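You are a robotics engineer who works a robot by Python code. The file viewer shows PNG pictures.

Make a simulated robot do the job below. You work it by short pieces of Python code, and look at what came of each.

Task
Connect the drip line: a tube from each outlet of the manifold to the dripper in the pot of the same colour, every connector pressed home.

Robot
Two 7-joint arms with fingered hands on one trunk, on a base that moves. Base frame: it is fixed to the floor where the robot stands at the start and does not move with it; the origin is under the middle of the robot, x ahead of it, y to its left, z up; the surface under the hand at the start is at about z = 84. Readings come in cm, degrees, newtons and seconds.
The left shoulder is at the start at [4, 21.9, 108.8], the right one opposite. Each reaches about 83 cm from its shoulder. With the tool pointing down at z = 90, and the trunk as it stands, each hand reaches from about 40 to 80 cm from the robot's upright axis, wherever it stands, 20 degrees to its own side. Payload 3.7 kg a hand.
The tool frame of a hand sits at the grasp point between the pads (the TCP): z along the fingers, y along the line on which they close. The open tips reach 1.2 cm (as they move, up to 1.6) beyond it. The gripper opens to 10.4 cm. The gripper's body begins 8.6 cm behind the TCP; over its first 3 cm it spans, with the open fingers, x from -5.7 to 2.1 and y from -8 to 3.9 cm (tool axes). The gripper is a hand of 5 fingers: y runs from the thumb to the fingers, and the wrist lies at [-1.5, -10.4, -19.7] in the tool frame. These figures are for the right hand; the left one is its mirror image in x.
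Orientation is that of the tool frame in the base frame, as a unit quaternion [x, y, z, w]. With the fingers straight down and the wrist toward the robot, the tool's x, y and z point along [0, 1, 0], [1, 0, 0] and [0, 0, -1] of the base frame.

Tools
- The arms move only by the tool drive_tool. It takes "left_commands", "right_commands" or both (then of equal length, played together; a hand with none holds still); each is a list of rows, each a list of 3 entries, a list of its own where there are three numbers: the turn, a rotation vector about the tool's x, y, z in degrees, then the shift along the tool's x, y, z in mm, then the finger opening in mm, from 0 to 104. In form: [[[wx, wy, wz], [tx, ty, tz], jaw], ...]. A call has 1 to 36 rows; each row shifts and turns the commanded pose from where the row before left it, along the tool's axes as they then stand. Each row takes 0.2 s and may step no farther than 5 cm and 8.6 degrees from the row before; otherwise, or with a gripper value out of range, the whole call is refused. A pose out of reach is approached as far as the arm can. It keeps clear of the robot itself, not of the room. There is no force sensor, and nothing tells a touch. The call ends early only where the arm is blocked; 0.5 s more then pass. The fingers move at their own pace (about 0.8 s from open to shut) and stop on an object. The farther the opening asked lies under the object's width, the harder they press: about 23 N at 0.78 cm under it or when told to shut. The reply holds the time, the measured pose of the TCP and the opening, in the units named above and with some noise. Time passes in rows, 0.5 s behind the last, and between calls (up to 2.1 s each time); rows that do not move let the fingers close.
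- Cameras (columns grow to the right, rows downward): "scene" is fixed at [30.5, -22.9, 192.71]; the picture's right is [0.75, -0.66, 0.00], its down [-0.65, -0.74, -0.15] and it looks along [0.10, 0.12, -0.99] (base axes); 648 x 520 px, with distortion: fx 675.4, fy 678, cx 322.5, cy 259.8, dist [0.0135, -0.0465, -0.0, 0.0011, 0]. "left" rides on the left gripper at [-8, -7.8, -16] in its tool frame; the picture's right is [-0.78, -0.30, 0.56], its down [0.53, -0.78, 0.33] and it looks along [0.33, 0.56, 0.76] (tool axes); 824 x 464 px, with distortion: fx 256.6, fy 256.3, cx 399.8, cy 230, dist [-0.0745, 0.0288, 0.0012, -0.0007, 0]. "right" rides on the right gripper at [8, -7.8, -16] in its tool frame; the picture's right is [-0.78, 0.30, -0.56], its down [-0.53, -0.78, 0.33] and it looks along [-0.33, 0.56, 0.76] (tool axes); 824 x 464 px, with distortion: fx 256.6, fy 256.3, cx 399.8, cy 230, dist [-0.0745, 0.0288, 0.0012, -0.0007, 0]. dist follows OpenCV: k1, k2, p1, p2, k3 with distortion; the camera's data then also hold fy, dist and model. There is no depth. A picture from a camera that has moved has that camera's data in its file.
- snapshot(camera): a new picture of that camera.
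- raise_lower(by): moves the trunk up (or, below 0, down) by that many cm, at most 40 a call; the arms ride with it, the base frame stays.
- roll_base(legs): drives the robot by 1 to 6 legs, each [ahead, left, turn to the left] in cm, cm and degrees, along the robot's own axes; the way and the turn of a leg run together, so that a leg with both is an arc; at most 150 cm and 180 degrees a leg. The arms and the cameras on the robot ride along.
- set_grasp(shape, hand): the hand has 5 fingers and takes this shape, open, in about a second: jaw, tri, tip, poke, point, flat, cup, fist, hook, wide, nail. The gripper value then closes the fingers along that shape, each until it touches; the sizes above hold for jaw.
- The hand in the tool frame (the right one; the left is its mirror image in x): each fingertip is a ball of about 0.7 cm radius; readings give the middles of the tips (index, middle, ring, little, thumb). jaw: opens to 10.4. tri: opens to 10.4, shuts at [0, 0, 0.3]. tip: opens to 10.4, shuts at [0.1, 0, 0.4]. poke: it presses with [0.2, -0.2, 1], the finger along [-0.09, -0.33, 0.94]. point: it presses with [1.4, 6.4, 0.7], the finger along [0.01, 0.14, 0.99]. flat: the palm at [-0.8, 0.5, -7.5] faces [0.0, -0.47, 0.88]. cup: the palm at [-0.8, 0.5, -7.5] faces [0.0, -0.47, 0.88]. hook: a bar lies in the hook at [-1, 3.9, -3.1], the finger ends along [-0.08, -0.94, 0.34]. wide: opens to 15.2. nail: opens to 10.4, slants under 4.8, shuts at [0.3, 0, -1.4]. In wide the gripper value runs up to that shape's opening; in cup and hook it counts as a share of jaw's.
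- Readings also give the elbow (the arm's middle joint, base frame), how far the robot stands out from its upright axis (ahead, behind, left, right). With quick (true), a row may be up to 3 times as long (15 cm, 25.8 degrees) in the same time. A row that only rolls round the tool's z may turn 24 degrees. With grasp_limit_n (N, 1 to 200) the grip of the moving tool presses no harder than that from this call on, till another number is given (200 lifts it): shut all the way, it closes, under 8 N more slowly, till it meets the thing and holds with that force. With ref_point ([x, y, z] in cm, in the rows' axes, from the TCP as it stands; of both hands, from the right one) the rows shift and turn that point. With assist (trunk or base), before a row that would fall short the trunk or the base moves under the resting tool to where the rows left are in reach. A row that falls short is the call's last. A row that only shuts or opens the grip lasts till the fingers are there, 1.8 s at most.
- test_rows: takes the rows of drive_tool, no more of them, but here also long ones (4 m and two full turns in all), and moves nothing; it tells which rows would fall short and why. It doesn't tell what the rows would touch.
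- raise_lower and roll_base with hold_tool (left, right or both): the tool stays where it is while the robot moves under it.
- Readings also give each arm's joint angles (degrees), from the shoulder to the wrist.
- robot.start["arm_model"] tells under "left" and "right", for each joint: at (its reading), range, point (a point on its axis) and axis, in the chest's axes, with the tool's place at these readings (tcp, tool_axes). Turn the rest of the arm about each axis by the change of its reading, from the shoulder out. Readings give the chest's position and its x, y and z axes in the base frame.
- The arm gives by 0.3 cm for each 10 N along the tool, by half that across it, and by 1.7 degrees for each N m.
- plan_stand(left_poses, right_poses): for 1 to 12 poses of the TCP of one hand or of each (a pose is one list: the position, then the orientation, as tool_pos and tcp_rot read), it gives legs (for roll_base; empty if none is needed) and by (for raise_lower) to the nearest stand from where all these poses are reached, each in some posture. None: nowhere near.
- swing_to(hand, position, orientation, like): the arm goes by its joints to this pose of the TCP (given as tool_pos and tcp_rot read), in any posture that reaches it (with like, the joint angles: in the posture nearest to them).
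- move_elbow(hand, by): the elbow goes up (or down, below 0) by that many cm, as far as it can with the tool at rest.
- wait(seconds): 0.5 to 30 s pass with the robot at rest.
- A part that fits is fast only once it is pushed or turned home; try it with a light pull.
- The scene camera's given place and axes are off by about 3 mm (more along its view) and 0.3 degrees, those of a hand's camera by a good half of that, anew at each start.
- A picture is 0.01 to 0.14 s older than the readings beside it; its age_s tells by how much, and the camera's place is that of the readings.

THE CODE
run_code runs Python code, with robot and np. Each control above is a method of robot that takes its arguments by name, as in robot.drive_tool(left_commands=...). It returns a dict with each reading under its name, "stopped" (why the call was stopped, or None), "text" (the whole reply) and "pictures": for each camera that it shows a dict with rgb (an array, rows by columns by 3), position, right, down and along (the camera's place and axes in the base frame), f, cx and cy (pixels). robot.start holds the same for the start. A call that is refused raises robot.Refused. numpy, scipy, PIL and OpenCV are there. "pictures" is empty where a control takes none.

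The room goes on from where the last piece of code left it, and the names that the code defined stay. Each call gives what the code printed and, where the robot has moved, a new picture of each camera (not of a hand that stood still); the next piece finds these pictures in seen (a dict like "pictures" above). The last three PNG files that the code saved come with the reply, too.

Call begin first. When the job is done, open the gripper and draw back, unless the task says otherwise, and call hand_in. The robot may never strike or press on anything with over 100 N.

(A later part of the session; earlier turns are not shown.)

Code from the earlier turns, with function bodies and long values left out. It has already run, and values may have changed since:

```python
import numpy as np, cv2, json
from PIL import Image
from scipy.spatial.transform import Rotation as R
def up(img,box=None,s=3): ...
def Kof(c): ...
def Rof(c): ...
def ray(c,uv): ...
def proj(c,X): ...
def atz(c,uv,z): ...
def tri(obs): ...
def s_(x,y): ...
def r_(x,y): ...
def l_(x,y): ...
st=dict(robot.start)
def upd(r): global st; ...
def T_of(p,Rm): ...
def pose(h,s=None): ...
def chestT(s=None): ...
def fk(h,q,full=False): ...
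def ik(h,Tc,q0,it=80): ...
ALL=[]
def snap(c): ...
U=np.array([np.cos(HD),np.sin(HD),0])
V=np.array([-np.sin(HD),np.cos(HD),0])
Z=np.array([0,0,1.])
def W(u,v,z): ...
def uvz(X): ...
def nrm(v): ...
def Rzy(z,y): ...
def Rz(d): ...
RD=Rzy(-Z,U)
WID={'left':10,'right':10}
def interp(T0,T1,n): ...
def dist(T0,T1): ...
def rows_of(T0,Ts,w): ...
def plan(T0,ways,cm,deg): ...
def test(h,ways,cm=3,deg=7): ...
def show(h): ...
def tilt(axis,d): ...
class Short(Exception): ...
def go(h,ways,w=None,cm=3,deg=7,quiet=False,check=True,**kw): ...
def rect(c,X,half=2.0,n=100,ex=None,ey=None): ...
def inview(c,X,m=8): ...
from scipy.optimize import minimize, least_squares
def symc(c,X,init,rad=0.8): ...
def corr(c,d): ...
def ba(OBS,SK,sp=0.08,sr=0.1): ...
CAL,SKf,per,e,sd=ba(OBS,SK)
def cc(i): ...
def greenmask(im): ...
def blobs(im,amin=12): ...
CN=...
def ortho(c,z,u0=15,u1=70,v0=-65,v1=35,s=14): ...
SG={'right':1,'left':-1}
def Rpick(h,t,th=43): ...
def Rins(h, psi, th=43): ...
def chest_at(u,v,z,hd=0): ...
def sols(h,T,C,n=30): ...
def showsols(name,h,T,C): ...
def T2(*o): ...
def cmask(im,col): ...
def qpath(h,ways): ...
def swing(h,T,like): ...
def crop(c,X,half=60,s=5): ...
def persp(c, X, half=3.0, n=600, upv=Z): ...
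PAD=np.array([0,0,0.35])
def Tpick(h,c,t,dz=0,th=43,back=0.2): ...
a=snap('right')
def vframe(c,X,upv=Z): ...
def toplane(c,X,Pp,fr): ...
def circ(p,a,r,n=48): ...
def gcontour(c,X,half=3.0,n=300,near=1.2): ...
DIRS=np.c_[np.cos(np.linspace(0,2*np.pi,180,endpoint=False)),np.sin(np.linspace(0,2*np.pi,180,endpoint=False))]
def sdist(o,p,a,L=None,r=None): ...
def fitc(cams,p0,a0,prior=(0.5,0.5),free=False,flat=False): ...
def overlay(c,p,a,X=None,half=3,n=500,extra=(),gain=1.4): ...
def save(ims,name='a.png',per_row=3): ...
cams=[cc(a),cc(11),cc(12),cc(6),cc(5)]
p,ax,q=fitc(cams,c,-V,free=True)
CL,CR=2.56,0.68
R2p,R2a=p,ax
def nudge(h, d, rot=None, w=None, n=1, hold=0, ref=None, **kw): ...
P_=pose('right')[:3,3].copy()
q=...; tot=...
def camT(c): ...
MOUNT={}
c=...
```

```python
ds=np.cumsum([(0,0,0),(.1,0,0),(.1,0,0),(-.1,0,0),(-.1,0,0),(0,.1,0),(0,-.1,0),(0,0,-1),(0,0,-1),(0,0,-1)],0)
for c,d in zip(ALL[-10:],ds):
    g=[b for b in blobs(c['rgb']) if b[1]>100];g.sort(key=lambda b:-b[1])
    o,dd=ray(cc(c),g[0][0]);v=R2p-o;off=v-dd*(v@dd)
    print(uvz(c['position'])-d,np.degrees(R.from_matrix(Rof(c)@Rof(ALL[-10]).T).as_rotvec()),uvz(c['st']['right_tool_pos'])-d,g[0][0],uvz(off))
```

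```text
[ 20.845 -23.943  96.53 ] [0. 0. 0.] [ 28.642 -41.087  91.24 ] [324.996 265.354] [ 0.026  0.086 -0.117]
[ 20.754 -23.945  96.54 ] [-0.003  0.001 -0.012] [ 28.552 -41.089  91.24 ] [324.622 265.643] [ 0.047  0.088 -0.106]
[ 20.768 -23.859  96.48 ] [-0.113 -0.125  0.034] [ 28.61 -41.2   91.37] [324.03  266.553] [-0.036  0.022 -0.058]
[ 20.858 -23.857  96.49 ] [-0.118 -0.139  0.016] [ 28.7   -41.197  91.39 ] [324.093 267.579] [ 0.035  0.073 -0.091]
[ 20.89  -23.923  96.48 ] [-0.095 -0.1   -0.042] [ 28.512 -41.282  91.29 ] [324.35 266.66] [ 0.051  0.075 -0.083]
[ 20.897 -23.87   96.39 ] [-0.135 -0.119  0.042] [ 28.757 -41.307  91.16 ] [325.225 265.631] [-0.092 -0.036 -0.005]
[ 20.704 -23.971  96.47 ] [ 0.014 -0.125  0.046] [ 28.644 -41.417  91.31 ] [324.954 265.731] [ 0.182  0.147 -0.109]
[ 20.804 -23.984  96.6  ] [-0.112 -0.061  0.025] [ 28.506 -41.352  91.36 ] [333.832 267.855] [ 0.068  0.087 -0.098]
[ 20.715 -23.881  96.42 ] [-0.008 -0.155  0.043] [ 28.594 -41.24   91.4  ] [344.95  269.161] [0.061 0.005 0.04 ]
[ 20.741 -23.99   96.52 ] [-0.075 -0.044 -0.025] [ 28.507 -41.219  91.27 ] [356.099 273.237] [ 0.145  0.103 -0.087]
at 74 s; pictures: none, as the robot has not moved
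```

```python
MOUNT['left'][:3,3]=[-8,-7.8,-16.03];MOUNT['right'][:3,3]=[8,-7.8,-16.03]
EST={h:pose(h) for h in SG};VAR={h:0.09**2 for h in SG};FRESH={h:True for h in SG}
EST['right'][:3,3]=W(28.59,-41.24,88.31);VAR['right']=0.04**2
def fuse(h,Tm,s,rotw=1.):
    g=VAR[h]/(VAR[h]+s*s);E=EST[h].copy()
    E[:3,3]+=g*(Tm[:3,3]-E[:3,3]);E[:3,:3]=E[:3,:3]@R.from_rotvec(rotw*g*R.from_matrix(E[:3,:3].T@Tm[:3,:3]).as_rotvec()).as_matrix()
    EST[h]=E;VAR[h]*=(1-g)
def reset(h=None):
    for k in ([h] if h else SG): EST[k]=pose(k);VAR[k]=0.09**2;FRESH[k]=True
def after(h,Tend,path,filt=True):
    EST[h]=Tend.copy();VAR[h]+=(0.015+0.004*path[0]+0.002*path[1])**2;FRESH[h]=filt
    if not filt: return
    d,a=dist(pose(h),Tend)
    if d>0.55 or a>1.5: print(h,'off the aim by %.2f cm %.1f deg'%(d,a),uvz(pose(h)[:3,3]-Tend[:3,3]));reset(h)
    else: fuse(h,pose(h),0.09)
def go(h,ways,w=None,cm=3,deg=7,quiet=False,check=True,hold=0,filt=True,**kw):
    if isinstance(ways,np.ndarray): ways=[ways]
    if w is not None: WID[h]=w
    T0=EST[h];Ts=plan(T0,ways,cm,deg);Ts+=[Ts[-1]]*hold;rows=rows_of(T0,Ts,WID[h])
    for i in range(0,len(rows),36):
        if check:
            t=robot.test_rows(**{h+'_commands':rows[i:i+36]})['text']
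            if 'every row is in reach' not in t: raise Short(t)
        r=upd(robot.drive_tool(**{h+'_commands':rows[i:i+36]},**kw))
        if r['stopped']: reset(h);raise Short(r['text'])
        Te=Ts[i:i+36][-1];after(h,Te,dist(EST[h],Te),filt)
    if not quiet: print('meas-aim',uvz(pose(h)[:3,3]-ways[-1][:3,3]),end=' ');show(h)
    return r
def shift(T,d,rot=None,ref=None):
    T1=T.copy()
    if rot is not None:
        Rm=R.from_rotvec(np.radians(rot)).as_matrix();c_=T[:3,3] if ref is None else ref
        T1[:3,:3]=Rm@T[:3,:3];T1[:3,3]=c_+Rm@(T[:3,3]-c_)
    T1[:3,3]+=d;return T1
def grip(h,w,**kw):
    WID[h]=w;r=upd(robot.drive_tool(**{h+'_commands':[[[0,0,0],[0,0,0],float(w)]]},**kw));print(h,'width',st[h+'_width'],'tips',st[h+'_fingertips'][0],st[h+'_fingertips'][4]);return r
def look(h,raw=False):
    c=snap(h)
    if h=='scene': return cc(c)
    if raw: return cc(c)
    if FRESH[h]: fuse(h,camT(c)@np.linalg.inv(MOUNT[h]),0.08,0.7);FRESH[h]=False
    Tc=EST[h]@MOUNT[h];c=dict(c);c['position']=Tc[:3,3];c['right'],c['down'],c['along']=Tc[:3,:3].T
    c=corr(c,CAL[h]);c['EST']={k:EST[k].copy() for k in EST};return c
def pads(h):
    f=np.array(st[h+'_fingertips']);T=EST[h];return [T[:3,:3]@f[i]+T[:3,3] for i in (0,4)]
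def padcirc(h,c): return [circ(p,nrm(p-c['position']),0.7) for p in pads(h)]
tgt=R2p.copy();tgt[2]=85.08
go('right',Tpick('right',tgt,R2a*[1,1,0],1.2),cm=1)
k=look('right');p,ax,q=fitc([k],R2p,R2a,prior=(0.1,0.01));print(uvz(p),q,[uvz(x) for x in pads('right')])
im1=overlay(k,p,ax,extra=padcirc('right',k),half=4,n=700,gain=2)
go('right',Tpick('right',tgt,R2a*[1,1,0],0.0),cm=0.5)
k=look('right');p,ax,q=fitc([k],R2p,R2a,prior=(0.1,0.01));print(uvz(p),q,[uvz(x) for x in pads('right')])
save([im1,overlay(k,p,ax,extra=padcirc('right',k),half=4,n=700,gain=2)])
```

```text
meas-aim [-0.141 -0.079 -0.039] right uvz [ 28.356 -41.46   86.48 ] w 2.35 q [58.9, 48.8, -89.0, 116.6, 9.3, -103.6, 51.6] elb [  6.559 -54.5   107.51 ]
[ 28.877 -42.491  84.689] [0.007] [array([ 30.406, -41.592,  86.164]), array([ 26.386, -41.634,  86.332])]
meas-aim [ 0.111 -0.017  0.051] right uvz [ 28.608 -41.398  85.37 ] w 2.35 q [57.6, 48.6, -89.5, 115.5, 7.8, -102.0, 52.6] elb [  6.135 -54.295 106.95 ]
[ 27.999 -41.016  85.661] [0.117] [array([ 30.458, -41.559,  85.004]), array([ 26.438, -41.61 ,  85.164])]
at 76 s; pictures: scene, right, a.png
```

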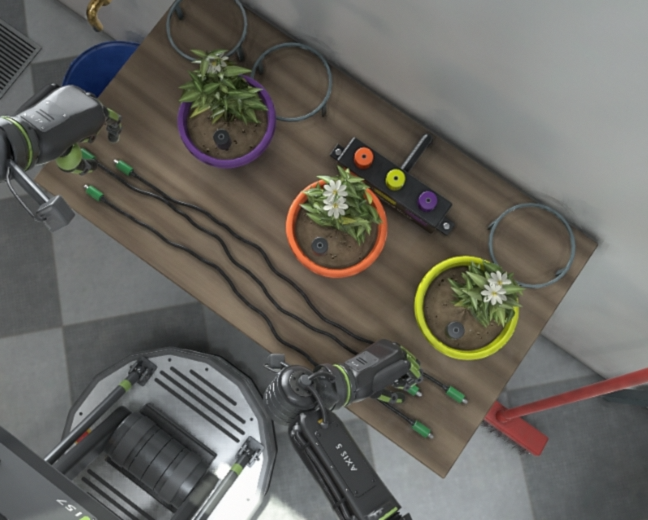

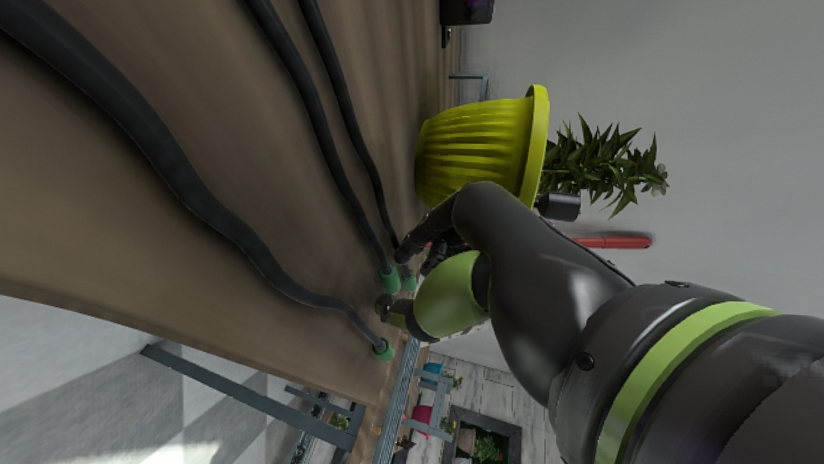

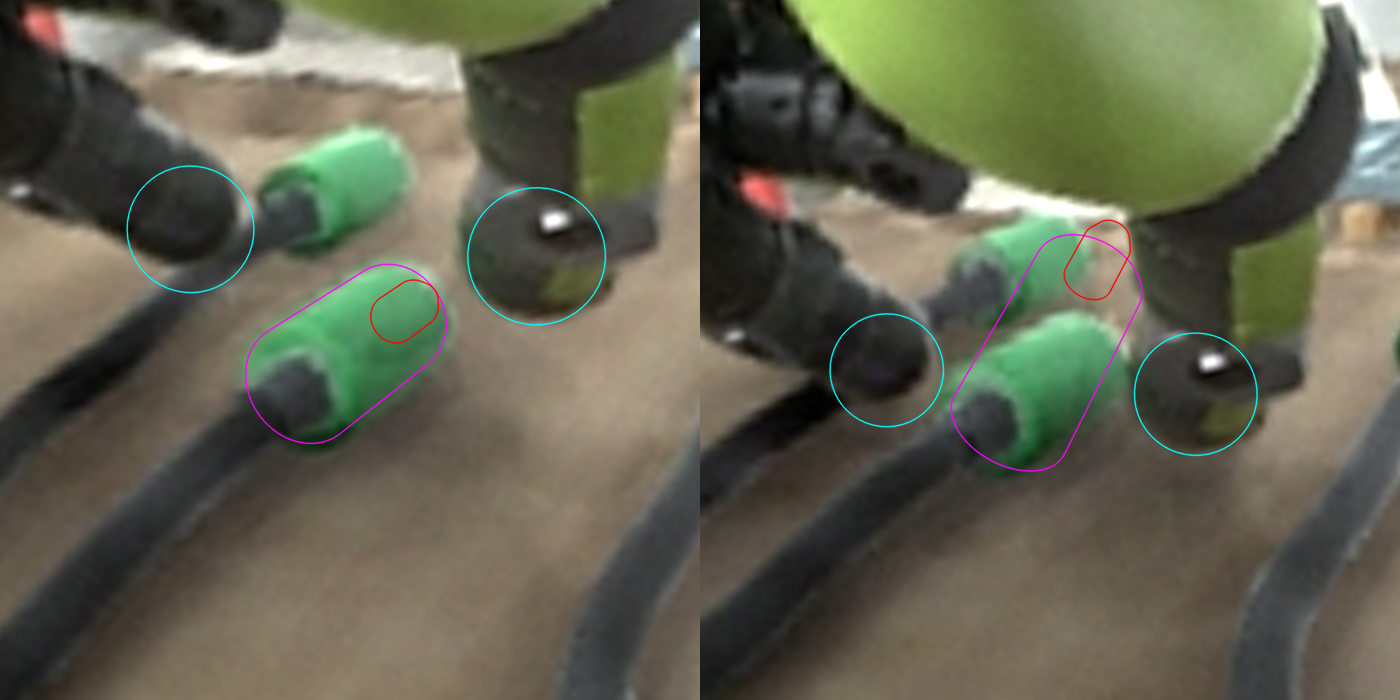

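```python
def gcontour(c,X,half=3.0,n=300,near=0.75):
    fr=vframe(c,X);im=rect(c,X,half,n,fr[1],fr[2]).astype(float)
    g=im[...,1]-np.maximum(im[...,0],im[...,2]*0.9)
    g=cv2.GaussianBlur(g,(0,0),1)
    core=greenmask(im.astype(np.uint8))&(g>12)
    nl,lab,stats,cen=cv2.connectedComponentsWithStats(core.astype(np.uint8))
    yy,xx=np.mgrid[:n,:n];rr=np.hypot(xx-n/2,yy-n/2)*2*half/n
    cand=[(rr[lab==j].min(),j) for j in range(1,nl) if stats[j,4]>150]
    if not cand or min(cand)[0]>1.6: return None
    keep=[j for d,j in cand if d<max(near,min(cand)[0]+0.01)]
    core=np.isin(lab,keep);k=int(0.22*n/(2*half))*2+1
    loc=cv2.dilate(g*core,cv2.getStructuringElement(cv2.MORPH_ELLIPSE,(2*k+1,2*k+1)))
    m=(g>0.45*loc)&(cv2.dilate(core.astype(np.uint8),np.ones((k,k),np.uint8))>0)&(g>6)
    cs,_=cv2.findContours(m.astype(np.uint8),cv2.RETR_EXTERNAL,cv2.CHAIN_APPROX_NONE)
    pts=np.vstack([x[:,0] for x in cs if len(x)>20]).astype(np.float32);hull=cv2.convexHull(pts)
    dd=np.array([cv2.pointPolygonTest(hull,(float(x),float(y)),True) for x,y in pts])
    pts=pts[dd<0.05*n/(2*half)][::2]
    return dict(c=c,X=X,fr=fr,pts=(pts-(n-1)/2)*2*half/n)
def fitc(cams,p0,a0,prior=(0.5,0.5),flat=False,near=0.75):
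    os_=[o for o in (gcontour(c,p0,near=near) for c in cams) if o is not None]
    e1=nrm(np.cross(a0,[0.3,0.5,0.81]));e2=np.cross(a0,e1)
    def un(x): return p0+x[:3],nrm(a0+x[3]*e1+x[4]*e2)
    def res(x,fs):
        p,a=un(x);d=np.concatenate([sdist(o,p,a) for o in os_])
        d=np.sign(d)*fs*np.sqrt(np.log1p((d/fs)**2))/0.04/np.sqrt(15)
        return np.r_[d,x[:3]/prior[0],x[3:5]/prior[1],[a[2]*100 if flat else 0]]
    x=np.zeros(5)
    for fs in (0.2,0.08,0.04): x=least_squares(res,x,args=(fs,)).x
    p,a=un(x);q=[round(float(np.median(abs(sdist(o,p,a)))),3) for o in os_]
    return p,a,q
p,ax,q=fitc([k],R2p,R2a,prior=(0.1,0.01),near=0.3);print(uvz(p),uvz(R2p),q)
save([overlay(k,R2p,R2a,extra=padcirc('right',k),half=3,n=700,gain=2),overlay(k,p,ax,extra=padcirc('right',k),half=3,n=700,gain=2)])
```

```text
[ 28.548 -41.823  84.922] [ 28.501 -41.837  84.965] [0.035]
at 76 s; pictures: a.png
```

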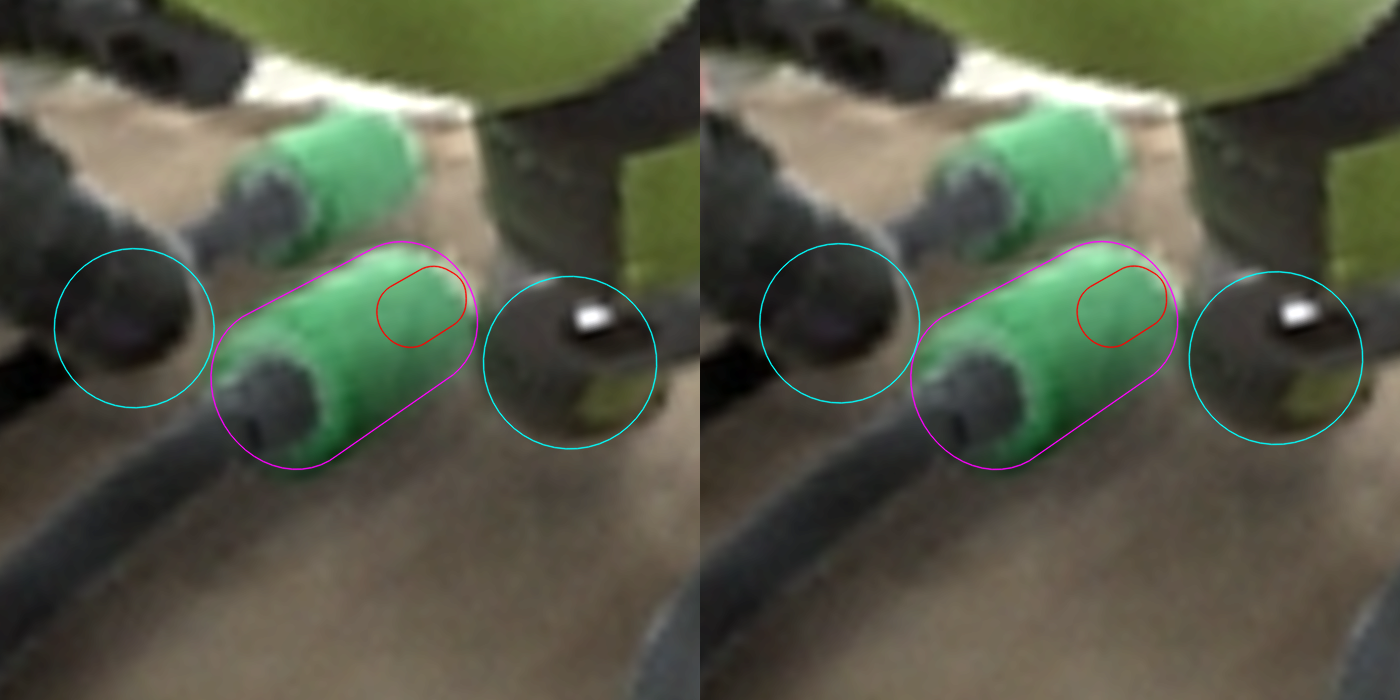

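```python
go('right',shift(EST['right'],W(0.08,0,-0.15)))
grip('right',18);grip('right',0)
k=look('right');p,ax,q=fitc([k],R2p,R2a,prior=(0.15,0.1),near=0.3);print(uvz(p),uvz(ax),q,[uvz(x) for x in pads('right')])
im1=overlay(k,p,ax,extra=padcirc('right',k),half=3,n=700,gain=2)
go('right',shift(EST['right'],W(0,0.3,3)),cm=0.8)
k=look('right');p,ax,q=fitc([k],p+W(0,0.3,3),ax,prior=(0.15,0.1),near=0.3);print(uvz(p),uvz(ax),q,[uvz(x) for x in pads('right')])
save([im1,overlay(k,p,ax,extra=padcirc('right',k),half=3,n=700,gain=2)])
```

```text
meas-aim [ 0.079 -0.079  0.042] right uvz [ 28.673 -41.424  85.24 ] w 2.35 q [57.6, 48.5, -89.5, 115.2, 7.7, -101.8, 52.6] elb [  6.392 -54.295 106.75 ]
right width 1.63 tips [0.12, 1.19, 0.37] [0.03, -1.07, 0.23]
right width 1.41 tips [0.14, 1.07, 0.29] [0.03, -1.07, 0.23]
[ 28.545 -41.811  84.941] [-0.013 -1.    -0.017] [0.05] [array([ 29.681, -41.434,  84.932]), array([ 27.541, -41.494,  85.05 ])]
meas-aim [-0.101  0.03   0.129] right uvz [ 28.508 -41.003  88.36 ] w 1.17 q [59.7, 49.2, -87.2, 118.7, 10.2, -105.0, 50.1] elb [  6.663 -54.495 107.81 ]
[ 28.544 -41.463  87.855] [-0.016 -1.     0.023] [0.018] [array([ 29.648, -41.119,  87.961]), array([ 27.449, -41.24 ,  88.038])]
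at 79 s; pictures: scene, right, a.png
```

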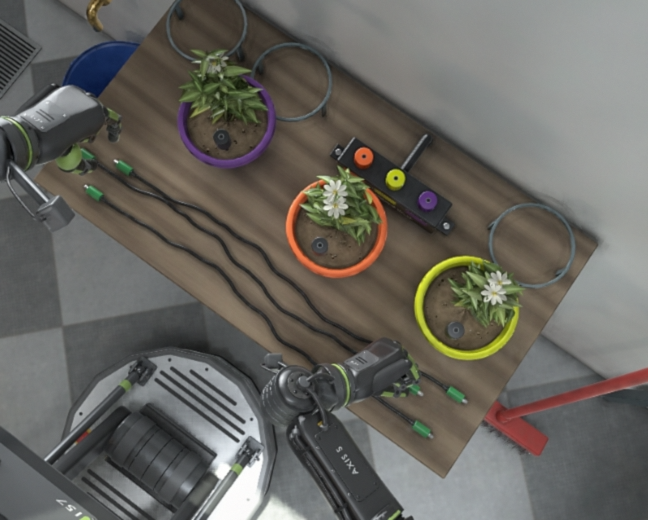

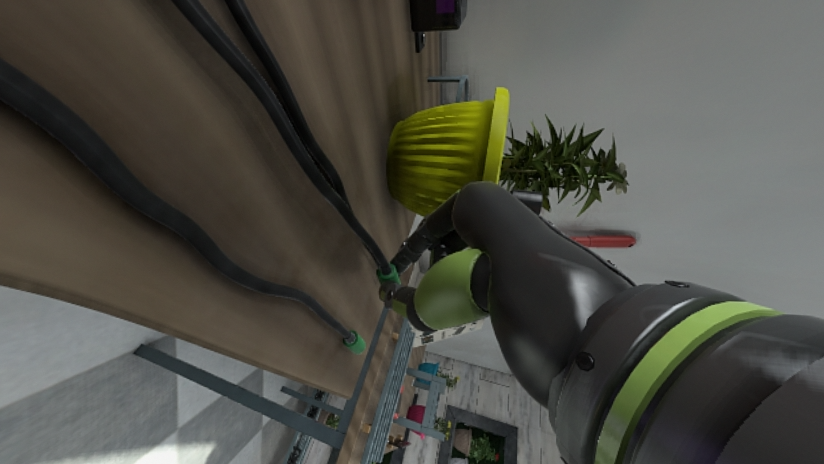

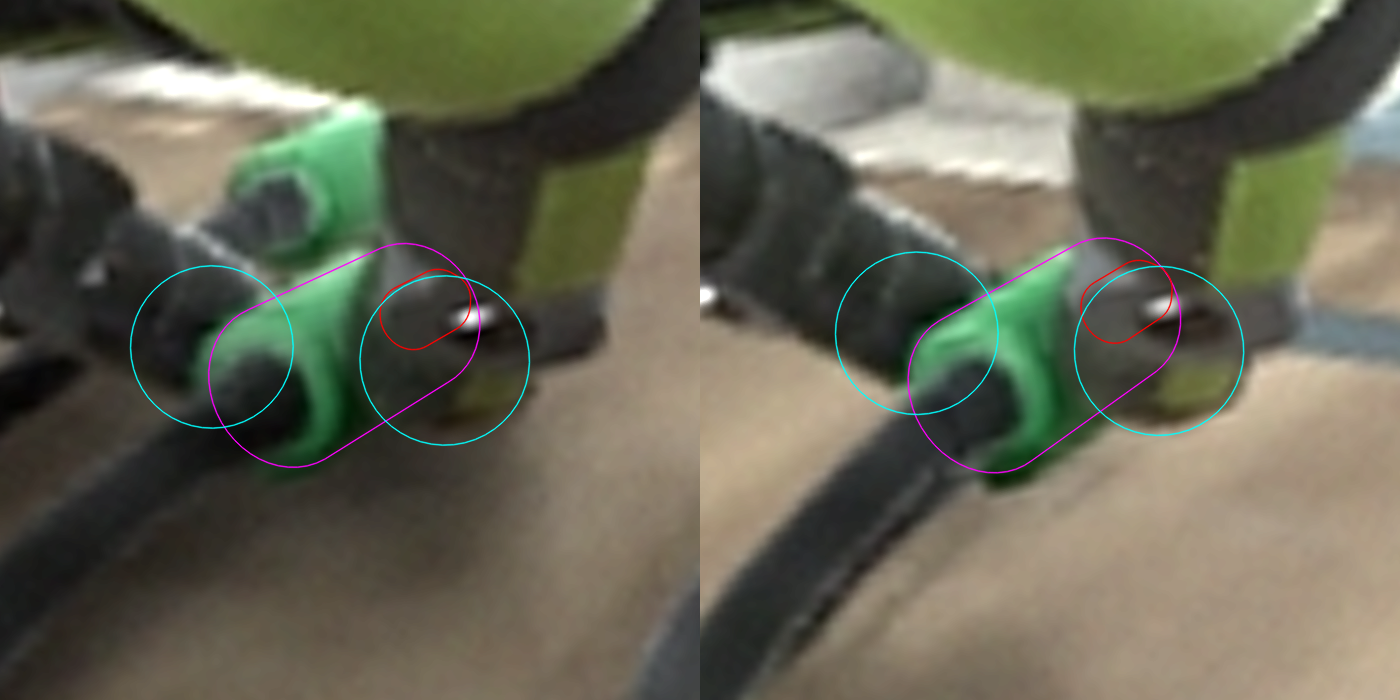

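```python
HW,RC=0.62,0.25
def body(p,a,side,L=None,hw=None,rc=None,hh=None):
    L=L or CL;hw=hw or HW;rc=rc or RC;hh=hh or hw
    e1=nrm(side-a*(side@a));e2=np.cross(a,e1);t=np.linspace(0,2*np.pi,16,endpoint=False)
    out=[]
    for s0 in(1,-1):
        for s1 in(1,-1):
            for s2 in(1,-1):
                cpt=p+s1*(hw-rc)*e1+s2*(hh-rc)*e2;ring=np.cos(t)[:,None]*e1+np.sin(t)[:,None]*e2
                out+= [cpt+s0*a*(L/2-0.08)+rc*ring,cpt+s0*a*L/2+(rc-0.08)*ring]
    return np.vstack(out)
def sd2(o,Pp):
    Q=toplane(o['c'],o['X'],Pp,o['fr']);return (o['pts']@DIRS.T-(Q@DIRS.T).max(0)).max(1)
cams=[cc(i) for i in (0,12,len(ALL)-1,len(ALL)-2,len(ALL)-5,len(ALL)-8,len(ALL)-14)]
c3=CN['R3'];os_=[gcontour(c,c3) for c in cams];os_=[o for o in os_ if o is not None]
def res(x):
    Pp=body(c3+x[:3],nrm(-V+x[3]*U),U+x[8]*Z,x[4],x[5],x[6],x[7])
    return np.concatenate([sd2(dict(o,pts=o['pts']+x[9+2*i:11+2*i]),Pp) for i,o in enumerate(os_)]+[x[9:]*3])
s=least_squares(res,np.r_[0,0,0,0,2.6,.62,.25,.62,0,np.zeros(2*len(os_))],loss='cauchy',f_scale=0.05);print(uvz(c3+s.x[:3]),s.x[3:],np.median(abs(s.fun)))
save([overlay(c,None,None,X=c3,half=2.5,n=400,gain=1.8) for c in cams],per_row=4)
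```

```text
[ 24.309 -46.888  85.016] [ 0.012  2.563  0.667  0.601  0.651  0.284  0.001 -0.005 -0.005  0.006  0.05   0.01   0.22  -0.31  -0.079 -0.036 -0.161  0.001  0.005 -0.001] 0.011542612342764824
at 79 s; pictures: a.png
```

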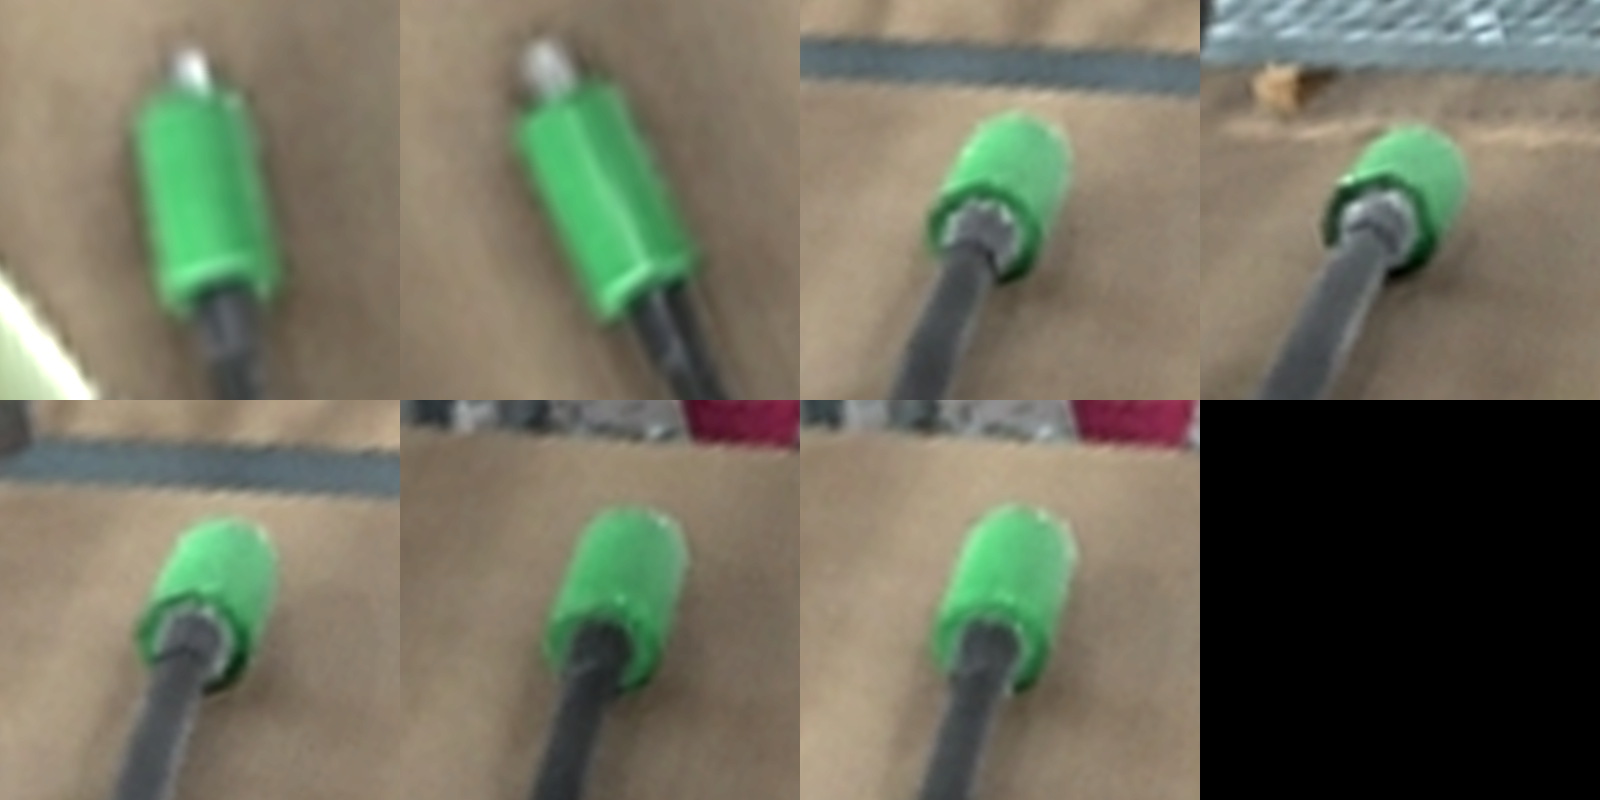

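```python
CP={}
for k_,t,idx in (('Lb',V,(13,18,17,5)),('La',V,(13,14,18,17,5)),('L3',V,(13,18,5)),('R1',-V,(0,6,11,12,5)),('R3',-V,(12,5,1))):
    c0=CN[k_].copy();c0[2]=85.0
    p,ax,q=fitc([cc(i) for i in idx],c0,t,prior=(0.15,0.1),flat=True);CP[k_]=(p,ax);print(k_,uvz(p),uvz(ax),q)
reset('left')
p,ax=CP['Lb'];p[2]=85.0
go('left',[T_of(W(28,22,104),RD),Tpick('left',p,ax*[1,1,0],4)],w=26)
k=look('left');p2,ax2,q=fitc([k],p,ax,prior=(0.12,0.03),near=0.3,flat=True);print(uvz(p2),uvz(ax2),q)
save([overlay(k,p,ax,extra=padcirc('left',k),half=3,n=600,gain=2),overlay(k,p2,ax2,extra=padcirc('left',k),half=3,n=600,gain=2)])
```

```text
Lb [28.445 22.594 84.907] [-0.002  1.    -0.   ] [0.065, 0.057, 0.023, 0.061]
La [30.489 16.233 84.843] [-0.009  1.     0.001] [0.04, 0.018, 0.041, 0.018, 0.04]
L3 [24.267 17.606 84.767] [0.001 1.    0.   ] [0.044, 0.024, 0.03]
R1 [ 31.728 -48.235  85.056] [ 0.007 -1.     0.001] [0.023, 0.026, 0.035, 0.035]
R3 [ 24.351 -46.842  85.16 ] [-0.016 -1.     0.   ] [0.029, 0.02, 0.032]
meas-aim [-0.052  0.006 -0.049] left uvz [28.393 22.144 89.19 ] w 2.48 q [80.4, 48.6, -111.2, 119.2, 21.3, -101.4, 63.8] elb [  9.032  34.401 114.9  ]
[28.426 22.504 84.755] [ 0.002  1.    -0.002] [0.02]
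at 82 s; pictures: scene, left, a.png
```

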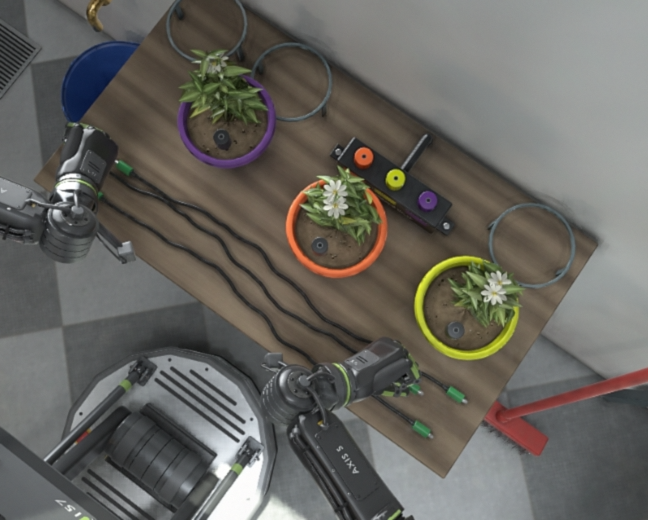

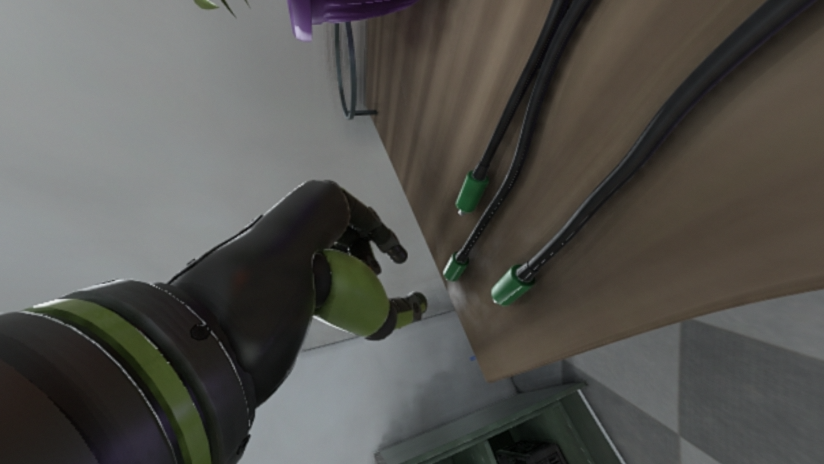

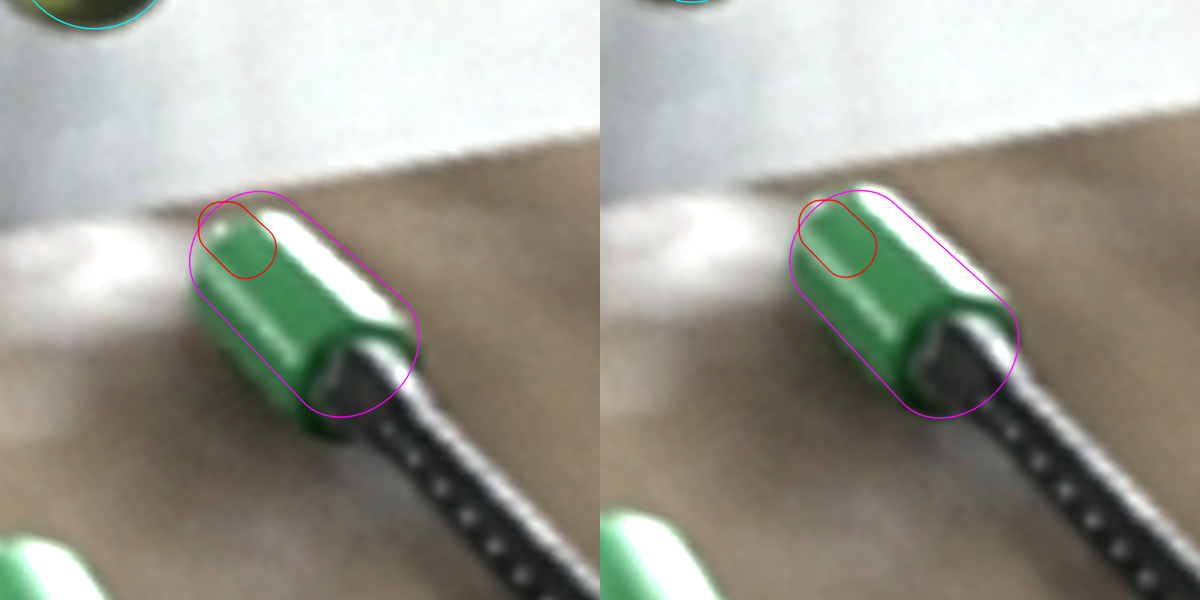

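```python
tg=W(28.43,22.55,84.8)
go('left',Tpick('left',tg,V,1.0),cm=1)
k=look('left');p2,ax2,q=fitc([k],tg,V,prior=(0.1,0.03),near=0.3,flat=True);print(uvz(p2),uvz(ax2),q)
im0=overlay(k,p2,ax2,extra=padcirc('left',k),half=3,n=500,gain=1.5)
tg=(tg+p2)/2
go('left',Tpick('left',tg,V,0.0),cm=0.5)
k=look('left');p2,ax2,q=fitc([k],tg,V,prior=(0.1,0.03),near=0.3,flat=True);print(uvz(p2),uvz(ax2),q,[uvz(x) for x in pads('left')])
im1=overlay(k,p2,ax2,extra=padcirc('left',k),half=3,n=500,gain=1.5)
grip('left',18);grip('left',0)
go('left',shift(EST['left'],W(0,-0.3,3)),cm=0.8)
k=look('left');p,ax,q=fitc([k],p2+W(0,-0.3,3),ax2,prior=(0.15,0.1),near=0.3);print(uvz(p),uvz(ax),q,[uvz(x) for x in pads('left')])
save([im0,im1,overlay(k,p,ax,extra=padcirc('left',k),half=3,n=500,gain=1.5)])
```

```text
meas-aim [-0.108 -0.117  0.061] left uvz [28.322 21.977 86.1  ] w 2.48 q [76.6, 47.0, -111.9, 115.6, 19.0, -99.1, 65.6] elb [  9.46   33.659 113.23 ]
[28.425 22.514 84.668] [ 0.002  1.    -0.001] [0.089]
meas-aim [-0.005 -0.021  0.067] left uvz [28.423 22.055 85.04 ] w 2.48 q [75.1, 46.3, -112.4, 114.3, 17.5, -98.7, 66.5] elb [  9.2    33.733 112.75 ]
[28.435 22.522 84.668] [0.008 1.    0.002] [0.09] [array([30.441, 22.357, 84.704]), array([26.301, 22.383, 84.868])]
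left width 1.91 tips [-0.13, 1.29, 0.35] [0.03, -1.27, 0.09]
left width 1.4 tips [-0.07, 1.16, 0.31] [-0.02, -0.98, 0.2]
meas-aim [-0.11   0.03  -0.061] left uvz [28.301 21.807 87.93 ] w 1.16 q [77.7, 47.6, -110.2, 117.9, 19.9, -101.3, 64.1] elb [  9.281  33.939 114.12 ]
[28.406 22.209 87.531] [-0.013  0.999 -0.043] [0.033] [array([29.64 , 22.067, 87.647]), array([27.29 , 21.959, 87.84 ])]
at 88 s; pictures: scene, right, left, a.png
```

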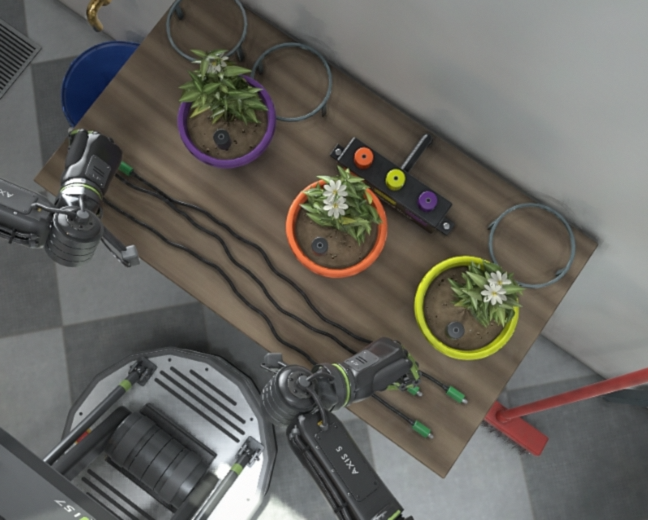

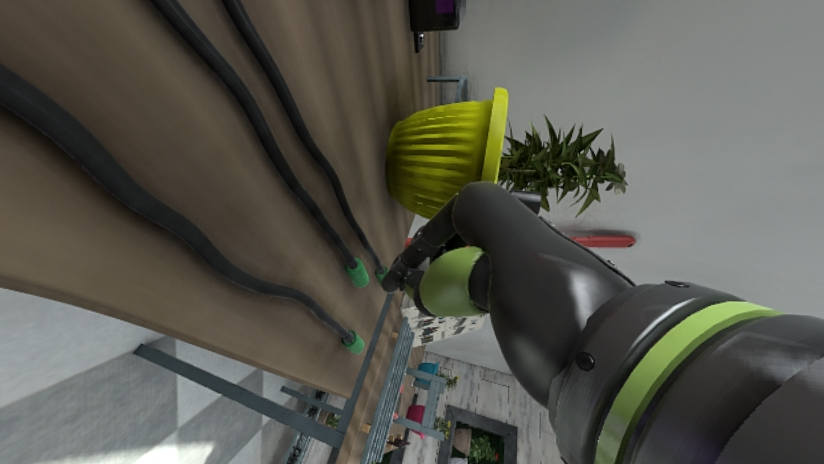

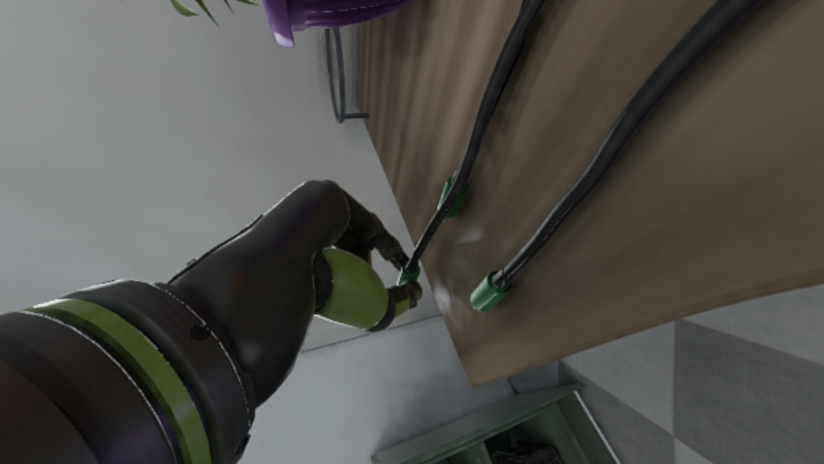

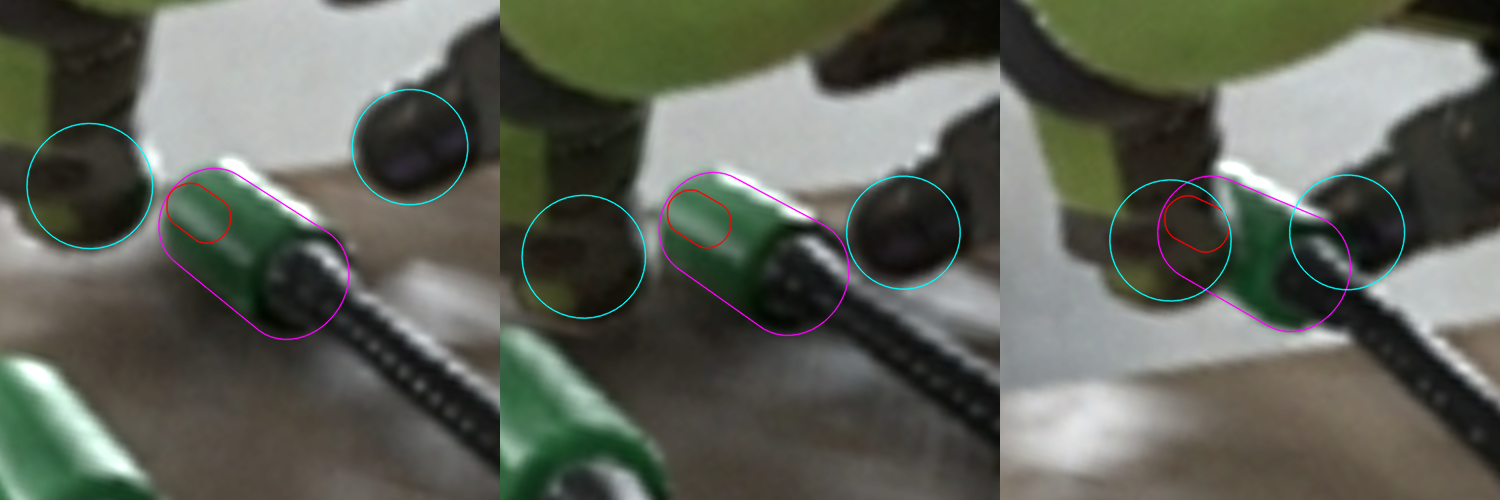

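```python
for c in ALL[-8:]: print(c['name'],c['st']['clock'],c['st']['right_width'],c['st']['right_fingertips'][0],c['st']['right_fingertips'][4],'L',c['st']['left_width'])
k0=k
go('left',shift(EST['left'],W(0,0.2,-2.2)),cm=1.2)
def inhand(h,c,half=2.2,n=400,gain=1.6):
    T=c['EST'][h];X=T[:3,:3]@PAD+T[:3,3];fr=vframe(c,X,T[:3,1])
    im=np.clip(rect(c,X,half,n,fr[1],fr[2])*float(gain),0,255).astype(np.uint8)
    for g in np.arange(-2,2.1,0.5):
        j=int(n/2+g*n/(2*half))
        for g2 in np.arange(-2,2.1,0.5): cv2.circle(im,(j,int(n/2+g2*n/(2*half))),1,(255,255,0),-1)
    return im
ims=[inhand('left',k0)]
for i in range(5):
    ims.append(inhand('left',look('left')));print(st['clock'],st['left_width'],st['left_fingertips'][0],st['left_fingertips'][4])
    upd(robot.wait(seconds=1.5))
save(ims)
```

```text
right 74.9 2.35 [0.09, 1.94, 0.41] [-0.03, -2.08, 0.3] L 2.79
right 75.8 2.35 [0.09, 1.94, 0.41] [-0.03, -2.08, 0.3] L 2.79
right 78.1 1.41 [0.14, 1.07, 0.29] [0.03, -1.07, 0.23] L 2.79
right 79.3 1.17 [0.14, 1.07, 0.29] [0.02, -1.13, 0.3] L 2.79
left 82.4 1.17 [0.14, 1.07, 0.29] [0.02, -1.13, 0.3] L 2.48
left 83.7 1.1 [0.2, 0.49, 0.08] [-0.03, -0.53, -0.05] L 2.48
left 85.0 0.01 [0.37, -0.79, -0.09] [-0.62, 0.57, -0.13] L 2.48
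left 88.0 0.01 [0.4, -0.86, -0.26] [-0.62, 0.57, -0.13] L 1.16
meas-aim [-0.105 -0.038 -0.136] left uvz [28.315 21.947 85.64 ] w 1.15 q [75.0, 46.8, -111.0, 115.3, 17.6, -99.7, 65.5] elb [  9.478  33.82  112.53 ]
88.8 1.15 [-0.05, 1.22, 0.43] [0.02, -1.13, 0.22]
90.3 1.15 [-0.05, 1.22, 0.43] [0.02, -1.13, 0.22]
91.8 1.15 [-0.05, 1.22, 0.43] [0.13, -1.17, 0.14]
93.3 1.15 [-0.05, 1.22, 0.43] [0.04, -1.1, 0.14]
94.8 1.15 [-0.05, 1.22, 0.43] [0.04, -1.1, 0.14]
at 96 s; pictures: scene, left, a.png
```

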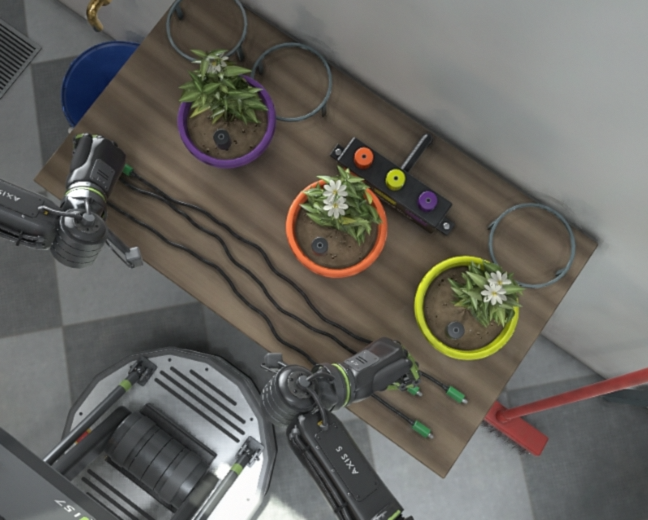

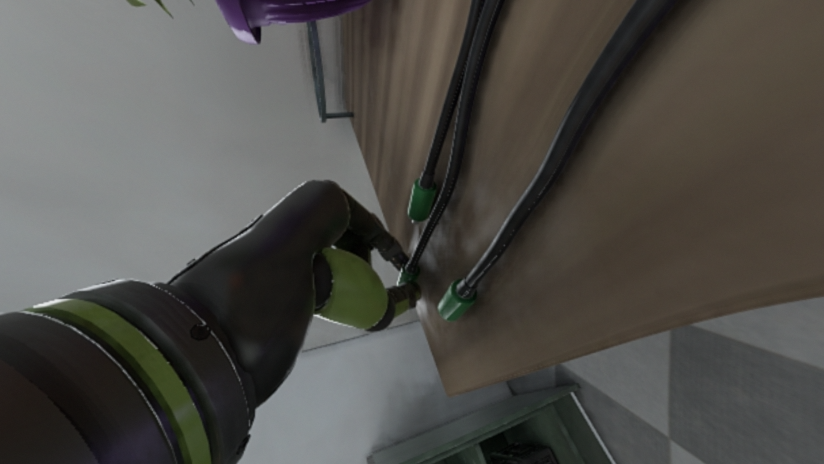

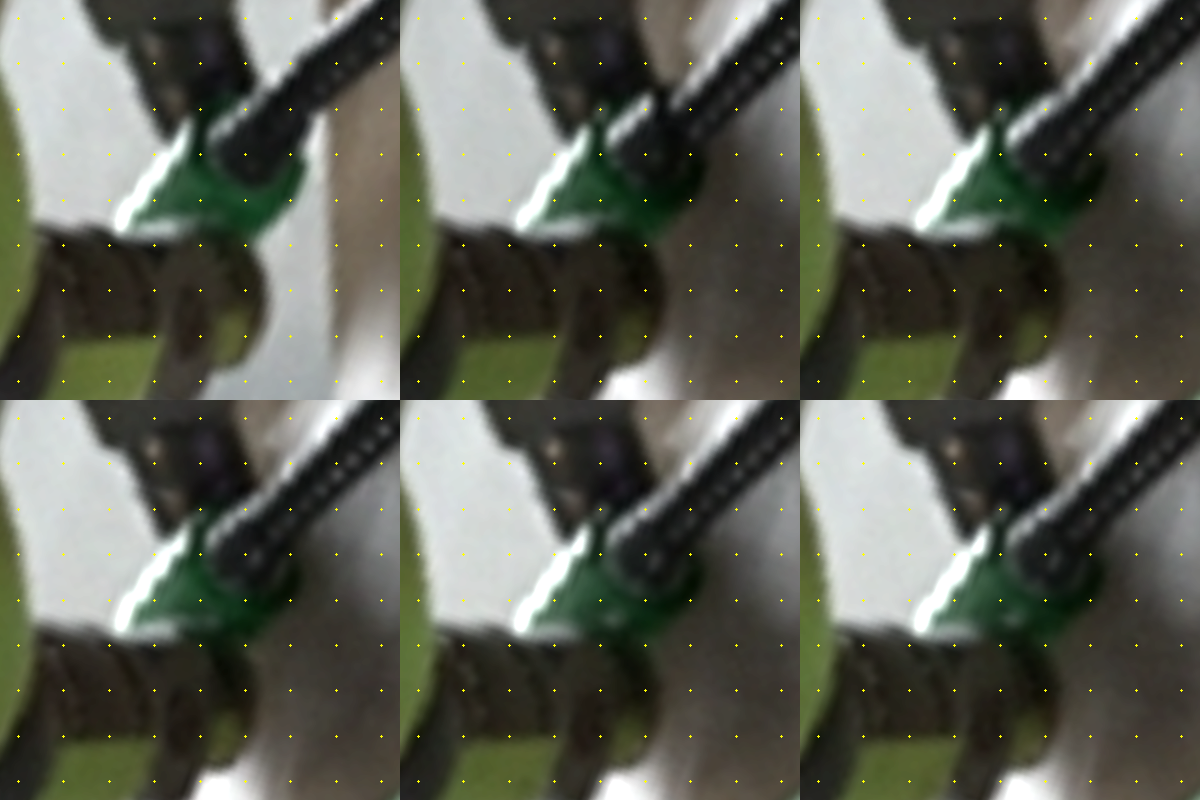

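```python
grip('left',0,grasp_limit_n=12)
grip('right',26)
k=look('right');s_=look('scene')
p,ax,q=fitc([k],R2p,R2a,prior=(0.3,0.1),near=0.3,flat=True);print(uvz(p),uvz(ax),q)
p2,ax2,q=fitc([k,s_],R2p,R2a,prior=(0.3,0.1),near=0.3,flat=True);print(uvz(p2),uvz(ax2),q)
save([overlay(k,p,ax,extra=padcirc('right',k),half=4,n=700,gain=2),overlay(s_,p,ax,half=4,n=700)])
```

```text
left width 1.19 tips [-0.11, 1.13, 0.19] [-0.07, -1.22, 0.26]
right width 2.57 tips [-0.03, 1.92, 0.38] [-0.04, -2.13, 0.31]
[ 28.68  -41.893  84.894] [ 0.025 -1.    -0.001] [0.014]
[ 28.656 -41.872  84.912] [ 0.014 -1.    -0.002] [0.018, 0.05]
at 98 s; pictures: scene, right, a.png
```

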